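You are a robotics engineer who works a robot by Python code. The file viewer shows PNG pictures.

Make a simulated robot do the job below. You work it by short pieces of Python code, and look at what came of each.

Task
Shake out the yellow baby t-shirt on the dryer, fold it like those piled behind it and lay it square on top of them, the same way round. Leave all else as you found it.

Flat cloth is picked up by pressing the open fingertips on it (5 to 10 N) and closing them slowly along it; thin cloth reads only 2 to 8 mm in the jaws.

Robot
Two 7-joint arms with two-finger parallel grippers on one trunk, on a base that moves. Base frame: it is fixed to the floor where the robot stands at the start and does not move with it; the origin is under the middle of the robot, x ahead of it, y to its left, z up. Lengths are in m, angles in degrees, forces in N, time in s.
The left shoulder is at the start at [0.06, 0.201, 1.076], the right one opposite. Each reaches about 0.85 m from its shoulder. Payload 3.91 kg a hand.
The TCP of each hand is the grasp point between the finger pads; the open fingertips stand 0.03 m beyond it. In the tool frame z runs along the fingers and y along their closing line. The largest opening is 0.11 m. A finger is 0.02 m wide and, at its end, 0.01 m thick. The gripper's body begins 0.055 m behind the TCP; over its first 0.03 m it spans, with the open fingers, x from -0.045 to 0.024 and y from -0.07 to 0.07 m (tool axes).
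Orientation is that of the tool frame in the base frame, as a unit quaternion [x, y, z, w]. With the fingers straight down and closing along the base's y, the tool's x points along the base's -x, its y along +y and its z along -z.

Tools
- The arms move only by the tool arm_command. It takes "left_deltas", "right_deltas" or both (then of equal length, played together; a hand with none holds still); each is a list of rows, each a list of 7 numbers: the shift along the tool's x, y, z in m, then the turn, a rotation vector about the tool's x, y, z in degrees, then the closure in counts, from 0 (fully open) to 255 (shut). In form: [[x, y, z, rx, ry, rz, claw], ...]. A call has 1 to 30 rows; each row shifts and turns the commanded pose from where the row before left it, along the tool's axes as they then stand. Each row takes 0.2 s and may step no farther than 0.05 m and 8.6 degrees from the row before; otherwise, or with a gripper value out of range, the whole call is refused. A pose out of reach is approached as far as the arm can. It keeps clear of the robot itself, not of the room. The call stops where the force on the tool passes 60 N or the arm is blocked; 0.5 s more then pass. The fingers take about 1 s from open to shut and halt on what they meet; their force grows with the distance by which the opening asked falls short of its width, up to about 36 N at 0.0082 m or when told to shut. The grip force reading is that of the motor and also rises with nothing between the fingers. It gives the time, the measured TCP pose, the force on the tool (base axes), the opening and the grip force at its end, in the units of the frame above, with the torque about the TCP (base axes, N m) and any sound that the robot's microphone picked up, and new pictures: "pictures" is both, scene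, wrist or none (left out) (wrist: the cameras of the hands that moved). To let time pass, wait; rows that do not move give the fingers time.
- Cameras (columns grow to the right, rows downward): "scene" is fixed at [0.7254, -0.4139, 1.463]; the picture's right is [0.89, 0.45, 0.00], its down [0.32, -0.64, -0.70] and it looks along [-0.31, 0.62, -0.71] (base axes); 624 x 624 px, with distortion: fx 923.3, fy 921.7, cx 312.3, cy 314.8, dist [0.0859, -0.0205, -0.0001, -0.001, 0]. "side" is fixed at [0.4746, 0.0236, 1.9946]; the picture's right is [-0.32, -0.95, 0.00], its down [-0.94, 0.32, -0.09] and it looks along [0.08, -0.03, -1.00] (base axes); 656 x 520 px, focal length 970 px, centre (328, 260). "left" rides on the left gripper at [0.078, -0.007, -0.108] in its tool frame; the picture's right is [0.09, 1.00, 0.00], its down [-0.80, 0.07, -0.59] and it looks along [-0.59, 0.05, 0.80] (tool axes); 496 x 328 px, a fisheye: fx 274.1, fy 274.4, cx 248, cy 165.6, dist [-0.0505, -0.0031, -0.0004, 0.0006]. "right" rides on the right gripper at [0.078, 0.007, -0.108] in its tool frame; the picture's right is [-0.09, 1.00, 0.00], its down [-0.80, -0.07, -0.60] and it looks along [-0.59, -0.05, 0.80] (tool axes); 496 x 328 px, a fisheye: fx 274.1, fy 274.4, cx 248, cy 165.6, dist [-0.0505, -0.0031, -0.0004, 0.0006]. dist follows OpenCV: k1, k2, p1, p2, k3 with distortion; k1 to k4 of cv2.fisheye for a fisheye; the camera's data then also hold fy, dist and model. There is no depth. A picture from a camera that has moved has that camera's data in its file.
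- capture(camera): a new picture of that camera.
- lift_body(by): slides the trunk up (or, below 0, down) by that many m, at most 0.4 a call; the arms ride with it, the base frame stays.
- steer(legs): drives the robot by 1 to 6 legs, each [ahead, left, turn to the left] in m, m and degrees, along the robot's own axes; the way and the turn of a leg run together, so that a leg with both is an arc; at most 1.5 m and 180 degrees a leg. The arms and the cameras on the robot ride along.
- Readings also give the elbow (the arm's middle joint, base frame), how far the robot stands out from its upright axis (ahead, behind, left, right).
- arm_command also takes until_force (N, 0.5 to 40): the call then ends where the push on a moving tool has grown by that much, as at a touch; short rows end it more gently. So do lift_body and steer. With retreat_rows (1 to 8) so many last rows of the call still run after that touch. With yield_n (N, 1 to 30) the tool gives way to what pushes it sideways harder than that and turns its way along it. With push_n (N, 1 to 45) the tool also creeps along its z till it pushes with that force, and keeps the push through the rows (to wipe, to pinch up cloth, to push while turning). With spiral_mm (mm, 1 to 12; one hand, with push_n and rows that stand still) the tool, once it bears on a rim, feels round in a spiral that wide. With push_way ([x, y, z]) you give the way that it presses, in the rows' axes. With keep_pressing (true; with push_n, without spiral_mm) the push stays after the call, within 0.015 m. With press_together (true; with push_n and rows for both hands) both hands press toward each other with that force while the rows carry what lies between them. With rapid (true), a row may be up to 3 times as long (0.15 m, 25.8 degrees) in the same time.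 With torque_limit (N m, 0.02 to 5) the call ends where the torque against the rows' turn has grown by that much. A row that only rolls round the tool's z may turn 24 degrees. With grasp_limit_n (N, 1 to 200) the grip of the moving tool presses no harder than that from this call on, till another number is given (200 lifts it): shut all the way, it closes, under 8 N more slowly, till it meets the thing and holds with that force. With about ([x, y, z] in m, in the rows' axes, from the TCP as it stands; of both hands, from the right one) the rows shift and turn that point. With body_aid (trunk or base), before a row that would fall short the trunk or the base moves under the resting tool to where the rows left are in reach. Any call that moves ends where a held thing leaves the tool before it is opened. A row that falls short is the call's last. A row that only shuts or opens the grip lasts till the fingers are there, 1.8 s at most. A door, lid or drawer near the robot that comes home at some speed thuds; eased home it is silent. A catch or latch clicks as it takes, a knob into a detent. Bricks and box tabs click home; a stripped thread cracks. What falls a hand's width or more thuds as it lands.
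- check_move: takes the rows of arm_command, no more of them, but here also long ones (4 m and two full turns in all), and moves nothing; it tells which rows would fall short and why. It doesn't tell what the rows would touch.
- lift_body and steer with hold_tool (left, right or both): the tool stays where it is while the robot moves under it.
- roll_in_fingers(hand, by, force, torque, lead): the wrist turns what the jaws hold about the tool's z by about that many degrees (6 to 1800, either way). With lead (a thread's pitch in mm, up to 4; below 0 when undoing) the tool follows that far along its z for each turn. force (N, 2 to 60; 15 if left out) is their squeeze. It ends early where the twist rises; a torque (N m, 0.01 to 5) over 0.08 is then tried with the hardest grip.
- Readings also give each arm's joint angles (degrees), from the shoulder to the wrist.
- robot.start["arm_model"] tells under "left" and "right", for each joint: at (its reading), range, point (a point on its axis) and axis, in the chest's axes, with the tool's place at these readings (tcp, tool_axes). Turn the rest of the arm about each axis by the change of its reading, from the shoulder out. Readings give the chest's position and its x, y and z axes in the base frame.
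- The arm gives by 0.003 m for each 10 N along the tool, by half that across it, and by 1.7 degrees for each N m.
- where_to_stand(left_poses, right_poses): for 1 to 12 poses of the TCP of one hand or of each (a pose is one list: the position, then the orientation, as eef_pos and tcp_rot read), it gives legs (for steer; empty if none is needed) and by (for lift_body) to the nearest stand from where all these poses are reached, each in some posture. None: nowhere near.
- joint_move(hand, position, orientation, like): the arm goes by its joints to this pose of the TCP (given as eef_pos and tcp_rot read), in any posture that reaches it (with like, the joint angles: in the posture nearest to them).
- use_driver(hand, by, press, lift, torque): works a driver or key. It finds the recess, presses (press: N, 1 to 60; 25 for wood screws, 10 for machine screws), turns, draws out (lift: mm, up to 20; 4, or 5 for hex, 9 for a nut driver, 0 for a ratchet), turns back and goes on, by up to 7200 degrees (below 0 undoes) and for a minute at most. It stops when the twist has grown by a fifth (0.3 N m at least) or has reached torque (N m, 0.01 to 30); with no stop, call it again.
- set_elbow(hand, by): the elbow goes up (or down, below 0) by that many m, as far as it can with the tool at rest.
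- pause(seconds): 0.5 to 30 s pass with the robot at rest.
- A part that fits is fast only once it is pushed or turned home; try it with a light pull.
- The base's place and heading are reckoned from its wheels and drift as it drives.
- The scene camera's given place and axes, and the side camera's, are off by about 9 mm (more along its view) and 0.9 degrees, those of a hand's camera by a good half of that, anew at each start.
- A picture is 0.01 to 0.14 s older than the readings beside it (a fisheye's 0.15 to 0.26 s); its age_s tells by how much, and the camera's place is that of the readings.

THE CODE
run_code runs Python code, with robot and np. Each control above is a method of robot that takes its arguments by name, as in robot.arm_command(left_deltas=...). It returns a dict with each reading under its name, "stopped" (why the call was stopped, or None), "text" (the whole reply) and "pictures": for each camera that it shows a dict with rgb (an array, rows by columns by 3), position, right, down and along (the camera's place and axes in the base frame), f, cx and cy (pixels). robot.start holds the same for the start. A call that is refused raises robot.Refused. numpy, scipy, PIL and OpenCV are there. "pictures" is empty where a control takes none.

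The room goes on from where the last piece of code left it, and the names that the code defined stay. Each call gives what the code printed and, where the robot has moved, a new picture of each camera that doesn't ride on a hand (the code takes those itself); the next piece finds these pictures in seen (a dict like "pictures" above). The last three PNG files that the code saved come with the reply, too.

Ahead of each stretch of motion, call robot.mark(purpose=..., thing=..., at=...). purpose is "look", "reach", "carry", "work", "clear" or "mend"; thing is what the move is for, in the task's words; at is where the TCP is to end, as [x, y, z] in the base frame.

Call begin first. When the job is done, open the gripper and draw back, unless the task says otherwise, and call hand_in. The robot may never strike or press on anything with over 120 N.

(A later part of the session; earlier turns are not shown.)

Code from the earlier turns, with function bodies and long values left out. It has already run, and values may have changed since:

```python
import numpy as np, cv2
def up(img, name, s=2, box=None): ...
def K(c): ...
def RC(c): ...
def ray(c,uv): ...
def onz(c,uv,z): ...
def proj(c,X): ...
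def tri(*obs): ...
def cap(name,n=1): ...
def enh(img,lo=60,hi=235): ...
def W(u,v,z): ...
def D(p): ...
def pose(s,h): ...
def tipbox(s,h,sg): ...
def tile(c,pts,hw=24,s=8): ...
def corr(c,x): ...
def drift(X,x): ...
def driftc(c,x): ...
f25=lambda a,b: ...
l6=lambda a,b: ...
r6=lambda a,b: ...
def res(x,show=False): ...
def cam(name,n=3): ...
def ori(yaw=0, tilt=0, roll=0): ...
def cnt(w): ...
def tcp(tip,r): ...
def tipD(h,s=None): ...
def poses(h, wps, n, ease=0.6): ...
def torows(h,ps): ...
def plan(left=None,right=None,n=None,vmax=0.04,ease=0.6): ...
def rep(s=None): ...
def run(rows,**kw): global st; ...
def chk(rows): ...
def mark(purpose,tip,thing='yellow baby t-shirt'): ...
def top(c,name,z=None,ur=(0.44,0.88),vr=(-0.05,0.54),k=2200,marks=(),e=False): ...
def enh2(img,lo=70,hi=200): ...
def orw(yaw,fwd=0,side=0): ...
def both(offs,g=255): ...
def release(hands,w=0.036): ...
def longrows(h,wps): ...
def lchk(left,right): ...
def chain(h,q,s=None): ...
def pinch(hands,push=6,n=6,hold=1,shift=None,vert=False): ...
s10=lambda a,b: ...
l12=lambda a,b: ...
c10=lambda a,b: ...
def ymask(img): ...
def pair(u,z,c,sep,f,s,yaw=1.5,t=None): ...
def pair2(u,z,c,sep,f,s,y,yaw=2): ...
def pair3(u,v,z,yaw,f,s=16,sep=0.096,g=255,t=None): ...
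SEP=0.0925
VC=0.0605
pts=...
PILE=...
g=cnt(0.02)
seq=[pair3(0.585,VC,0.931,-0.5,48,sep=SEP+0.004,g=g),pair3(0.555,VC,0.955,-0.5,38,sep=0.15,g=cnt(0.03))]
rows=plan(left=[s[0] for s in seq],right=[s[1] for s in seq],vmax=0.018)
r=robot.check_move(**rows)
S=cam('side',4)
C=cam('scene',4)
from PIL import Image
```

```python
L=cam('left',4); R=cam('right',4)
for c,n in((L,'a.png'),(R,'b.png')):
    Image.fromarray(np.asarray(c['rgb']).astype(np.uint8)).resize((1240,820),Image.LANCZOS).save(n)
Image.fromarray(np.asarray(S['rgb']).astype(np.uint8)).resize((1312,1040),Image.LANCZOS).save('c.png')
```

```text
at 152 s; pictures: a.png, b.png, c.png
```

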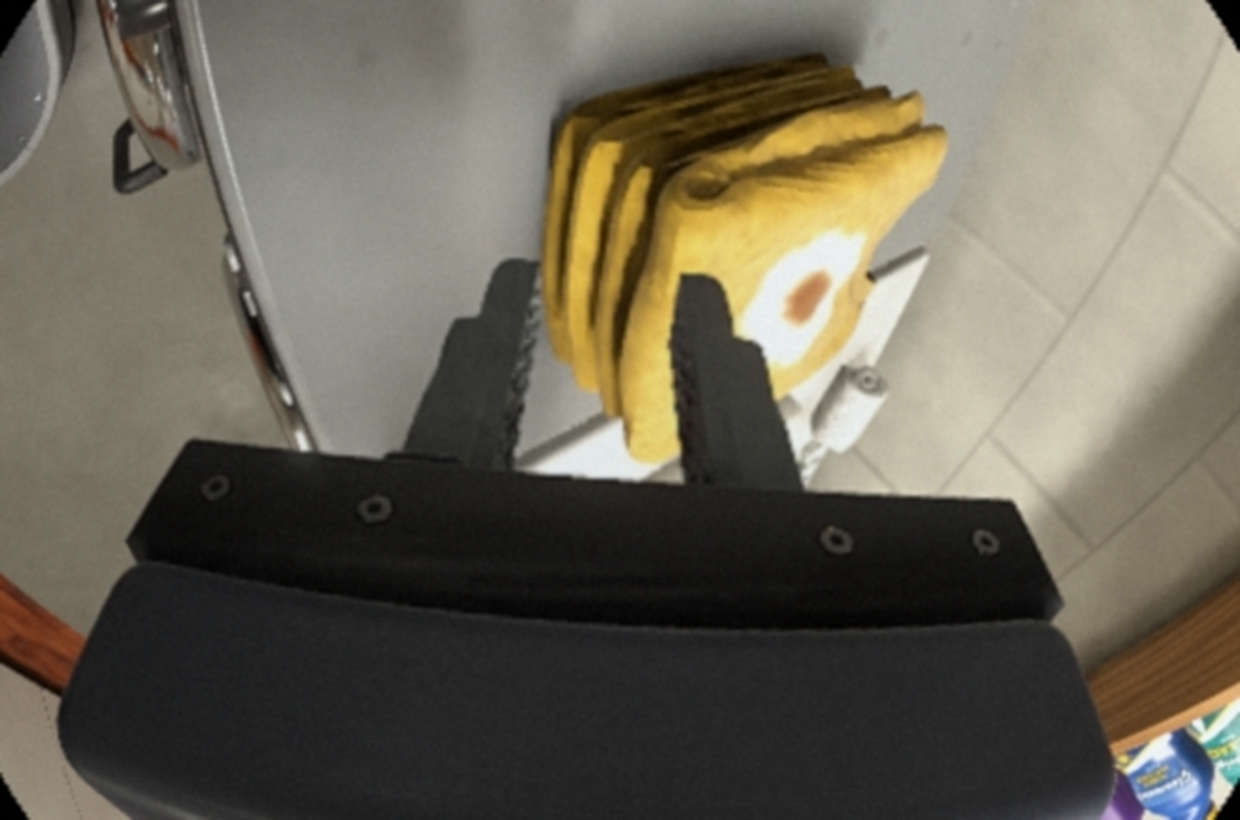

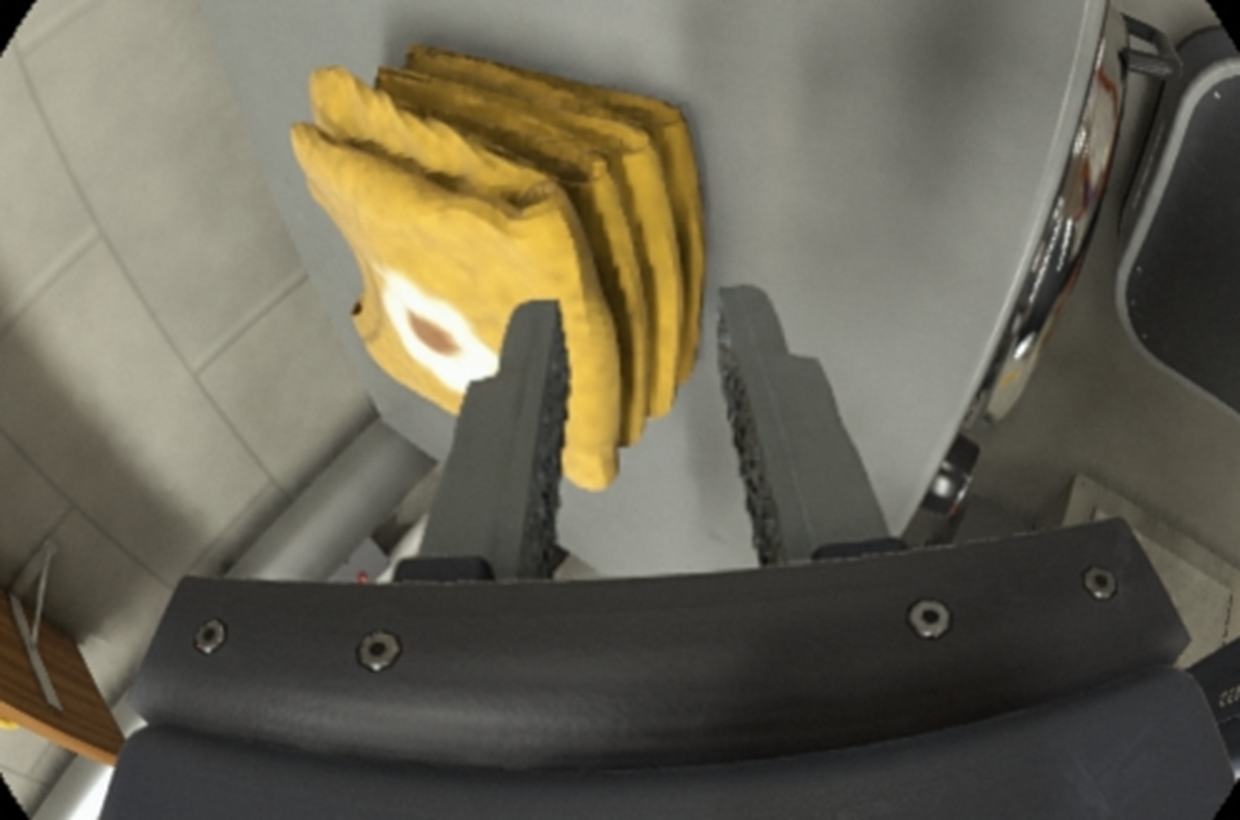

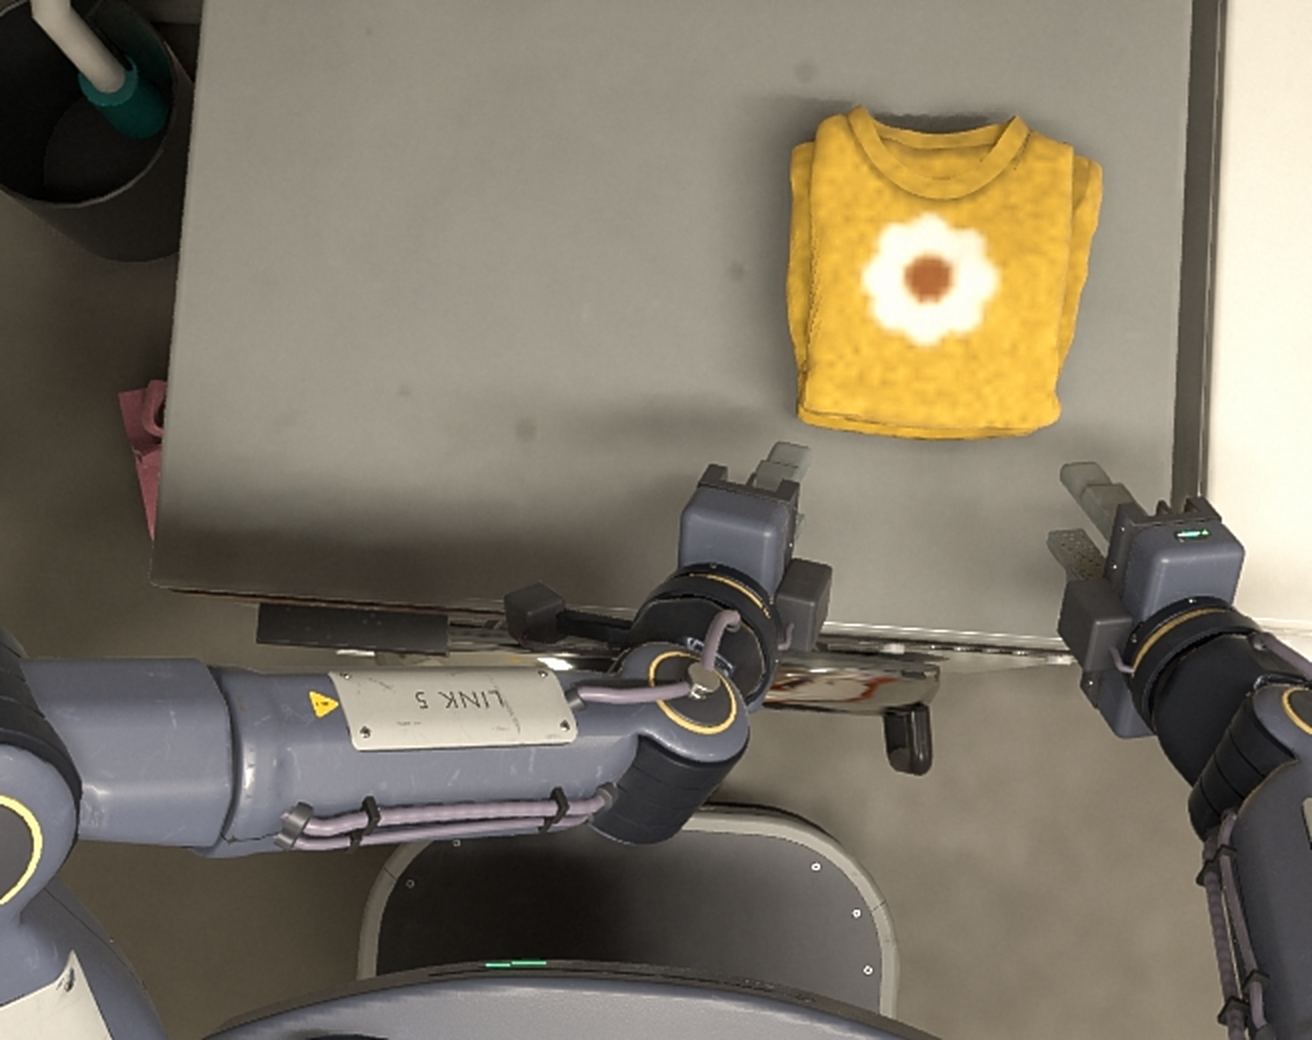

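```python
seq=[pair3(0.49,VC,1.03,0,28,sep=0.26,g=0)]
rows=plan(left=[s[0] for s in seq],right=[s[1] for s in seq],n=6)
r=robot.check_move(**rows); print(r['text'])
print(np.round(rows['left_deltas'],3)); print(np.round(rows['right_deltas'],3))
```

```text
every row is in reach
[[  0.003  -0.     -0.012   1.054   0.03   -0.349 164.   ]
 [  0.004  -0.001  -0.02    1.686   0.048  -0.558 132.   ]
 [  0.005  -0.001  -0.023   2.003   0.057  -0.663  92.   ]
 [  0.005  -0.002  -0.023   2.003   0.057  -0.663  53.   ]
 [  0.005  -0.002  -0.019   1.686   0.048  -0.558  21.   ]
 [  0.003  -0.002  -0.012   1.054   0.03   -0.349   0.   ]]
[[  0.003  -0.     -0.012  -1.068  -0.057   0.266 164.   ]
 [  0.005   0.     -0.019  -1.708  -0.092   0.426 132.   ]
 [  0.006   0.001  -0.023  -2.029  -0.109   0.506  92.   ]
 [  0.006   0.002  -0.023  -2.029  -0.109   0.506  53.   ]
 [  0.005   0.002  -0.019  -1.708  -0.092   0.426  21.   ]
 [  0.003   0.002  -0.012  -1.068  -0.057   0.266   0.   ]]
at 152 s; pictures: scene, side
```

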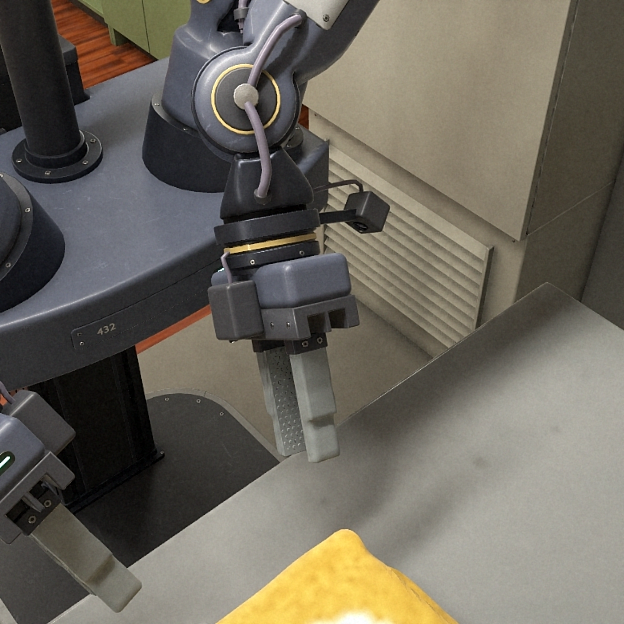

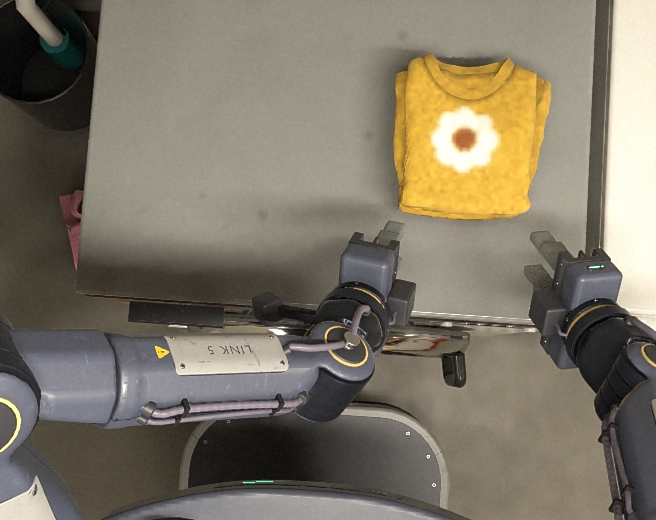

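```python
mark('clear',seq[0][0][0])
run(rows)
S=cam('side',4); top(S,'a.png',z=0.922,vr=(-0.08,0.2),ur=(0.54,0.83),k=3000,marks=PILE)
L=cam('left',3); R=cam('right',3)
Image.fromarray(np.hstack([np.asarray(L['rgb']),np.asarray(R['rgb'])]).astype(np.uint8)).resize((1488,492),Image.LANCZOS).save('b.png')
```

```text
t 153.7 stopped None
left tip [0.4907 0.1909 1.0299] open 0.11 grip 0.1 F [ 0.3  0.  -0.2] q [-0.2, 22.2, 49.9, 123.0, -63.5, 42.4, -4.0] elb [0.29 0.52 1.37]
right tip [ 0.4897 -0.0696  1.0301] open 0.11 grip 0.1 F [ 0.2 -0.6 -0.2] q [-87.7, 17.7, -120.1, 124.1, -140.9, -46.4, 27.7] elb [ 0.17 -0.    1.41]
["left joints allow a turn about the tool's z of: [170.0, -190.0]", "right joints allow a turn about the tool's z of: [170.0, -210.0]"]
at 154 s; pictures: scene, side, a.png, b.png
```

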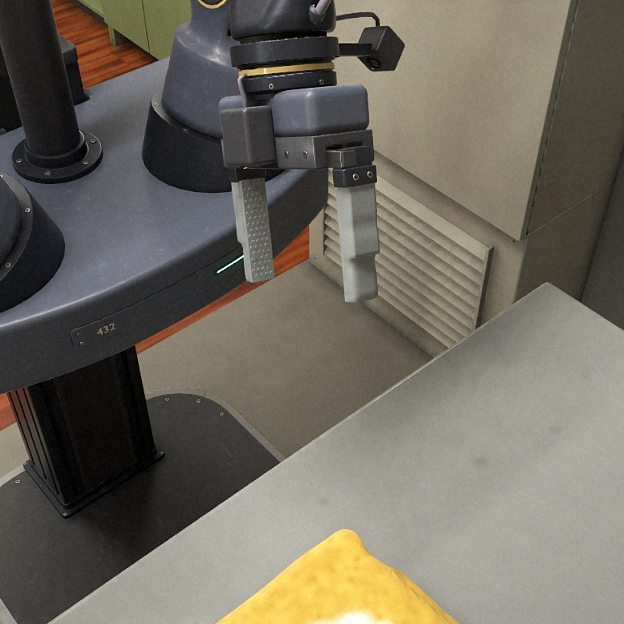

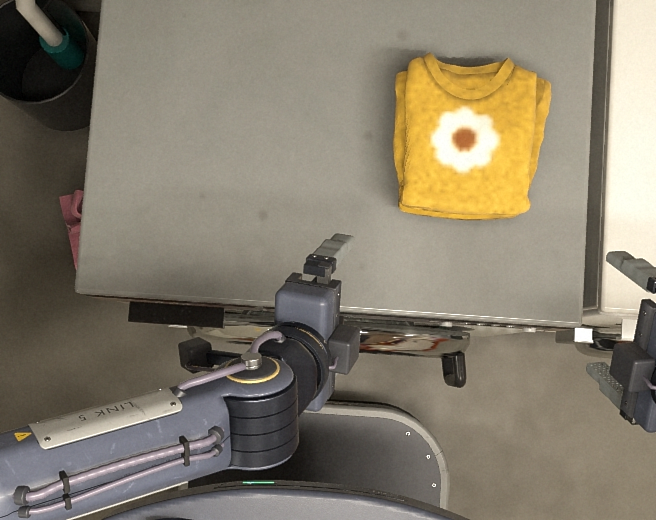

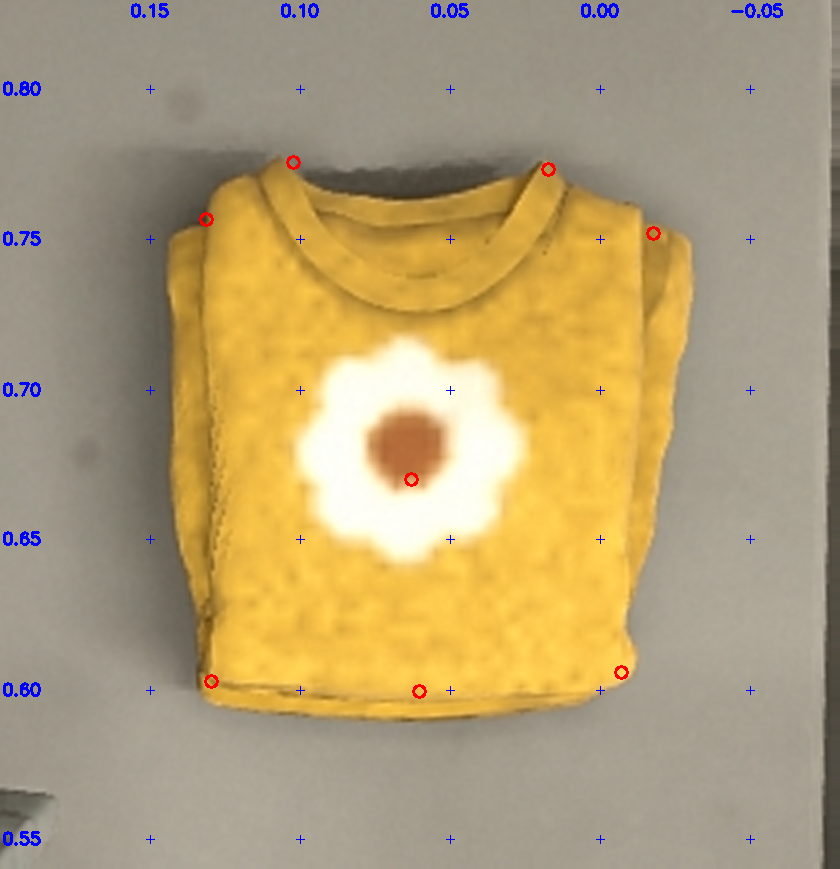

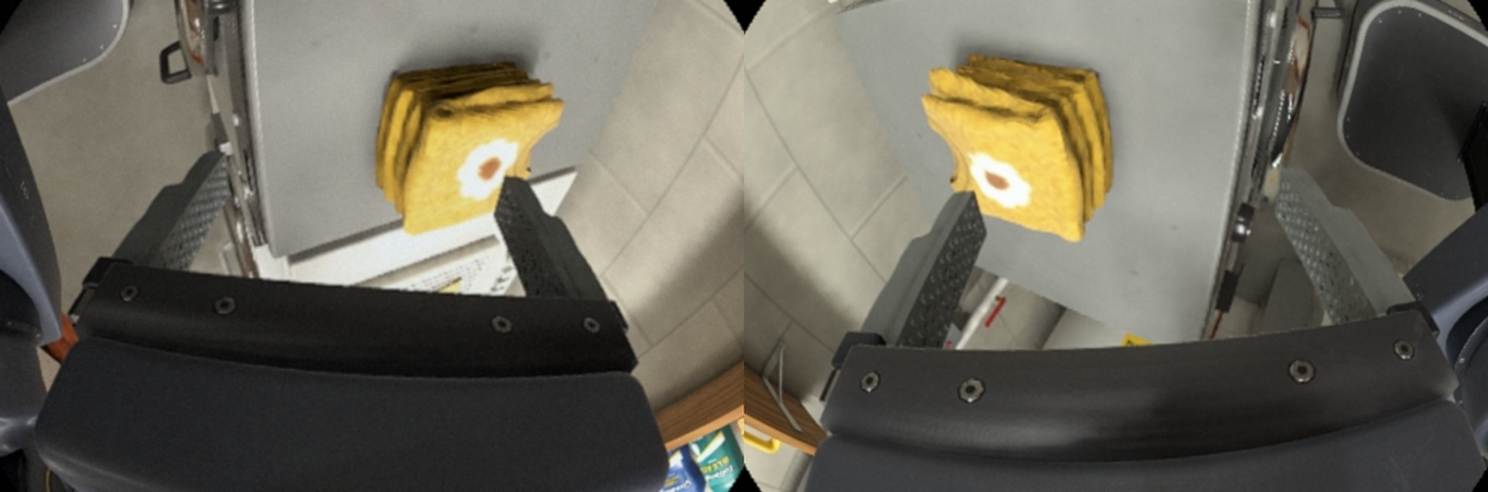

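Request:
hand_in()

```text
Handed in.
```

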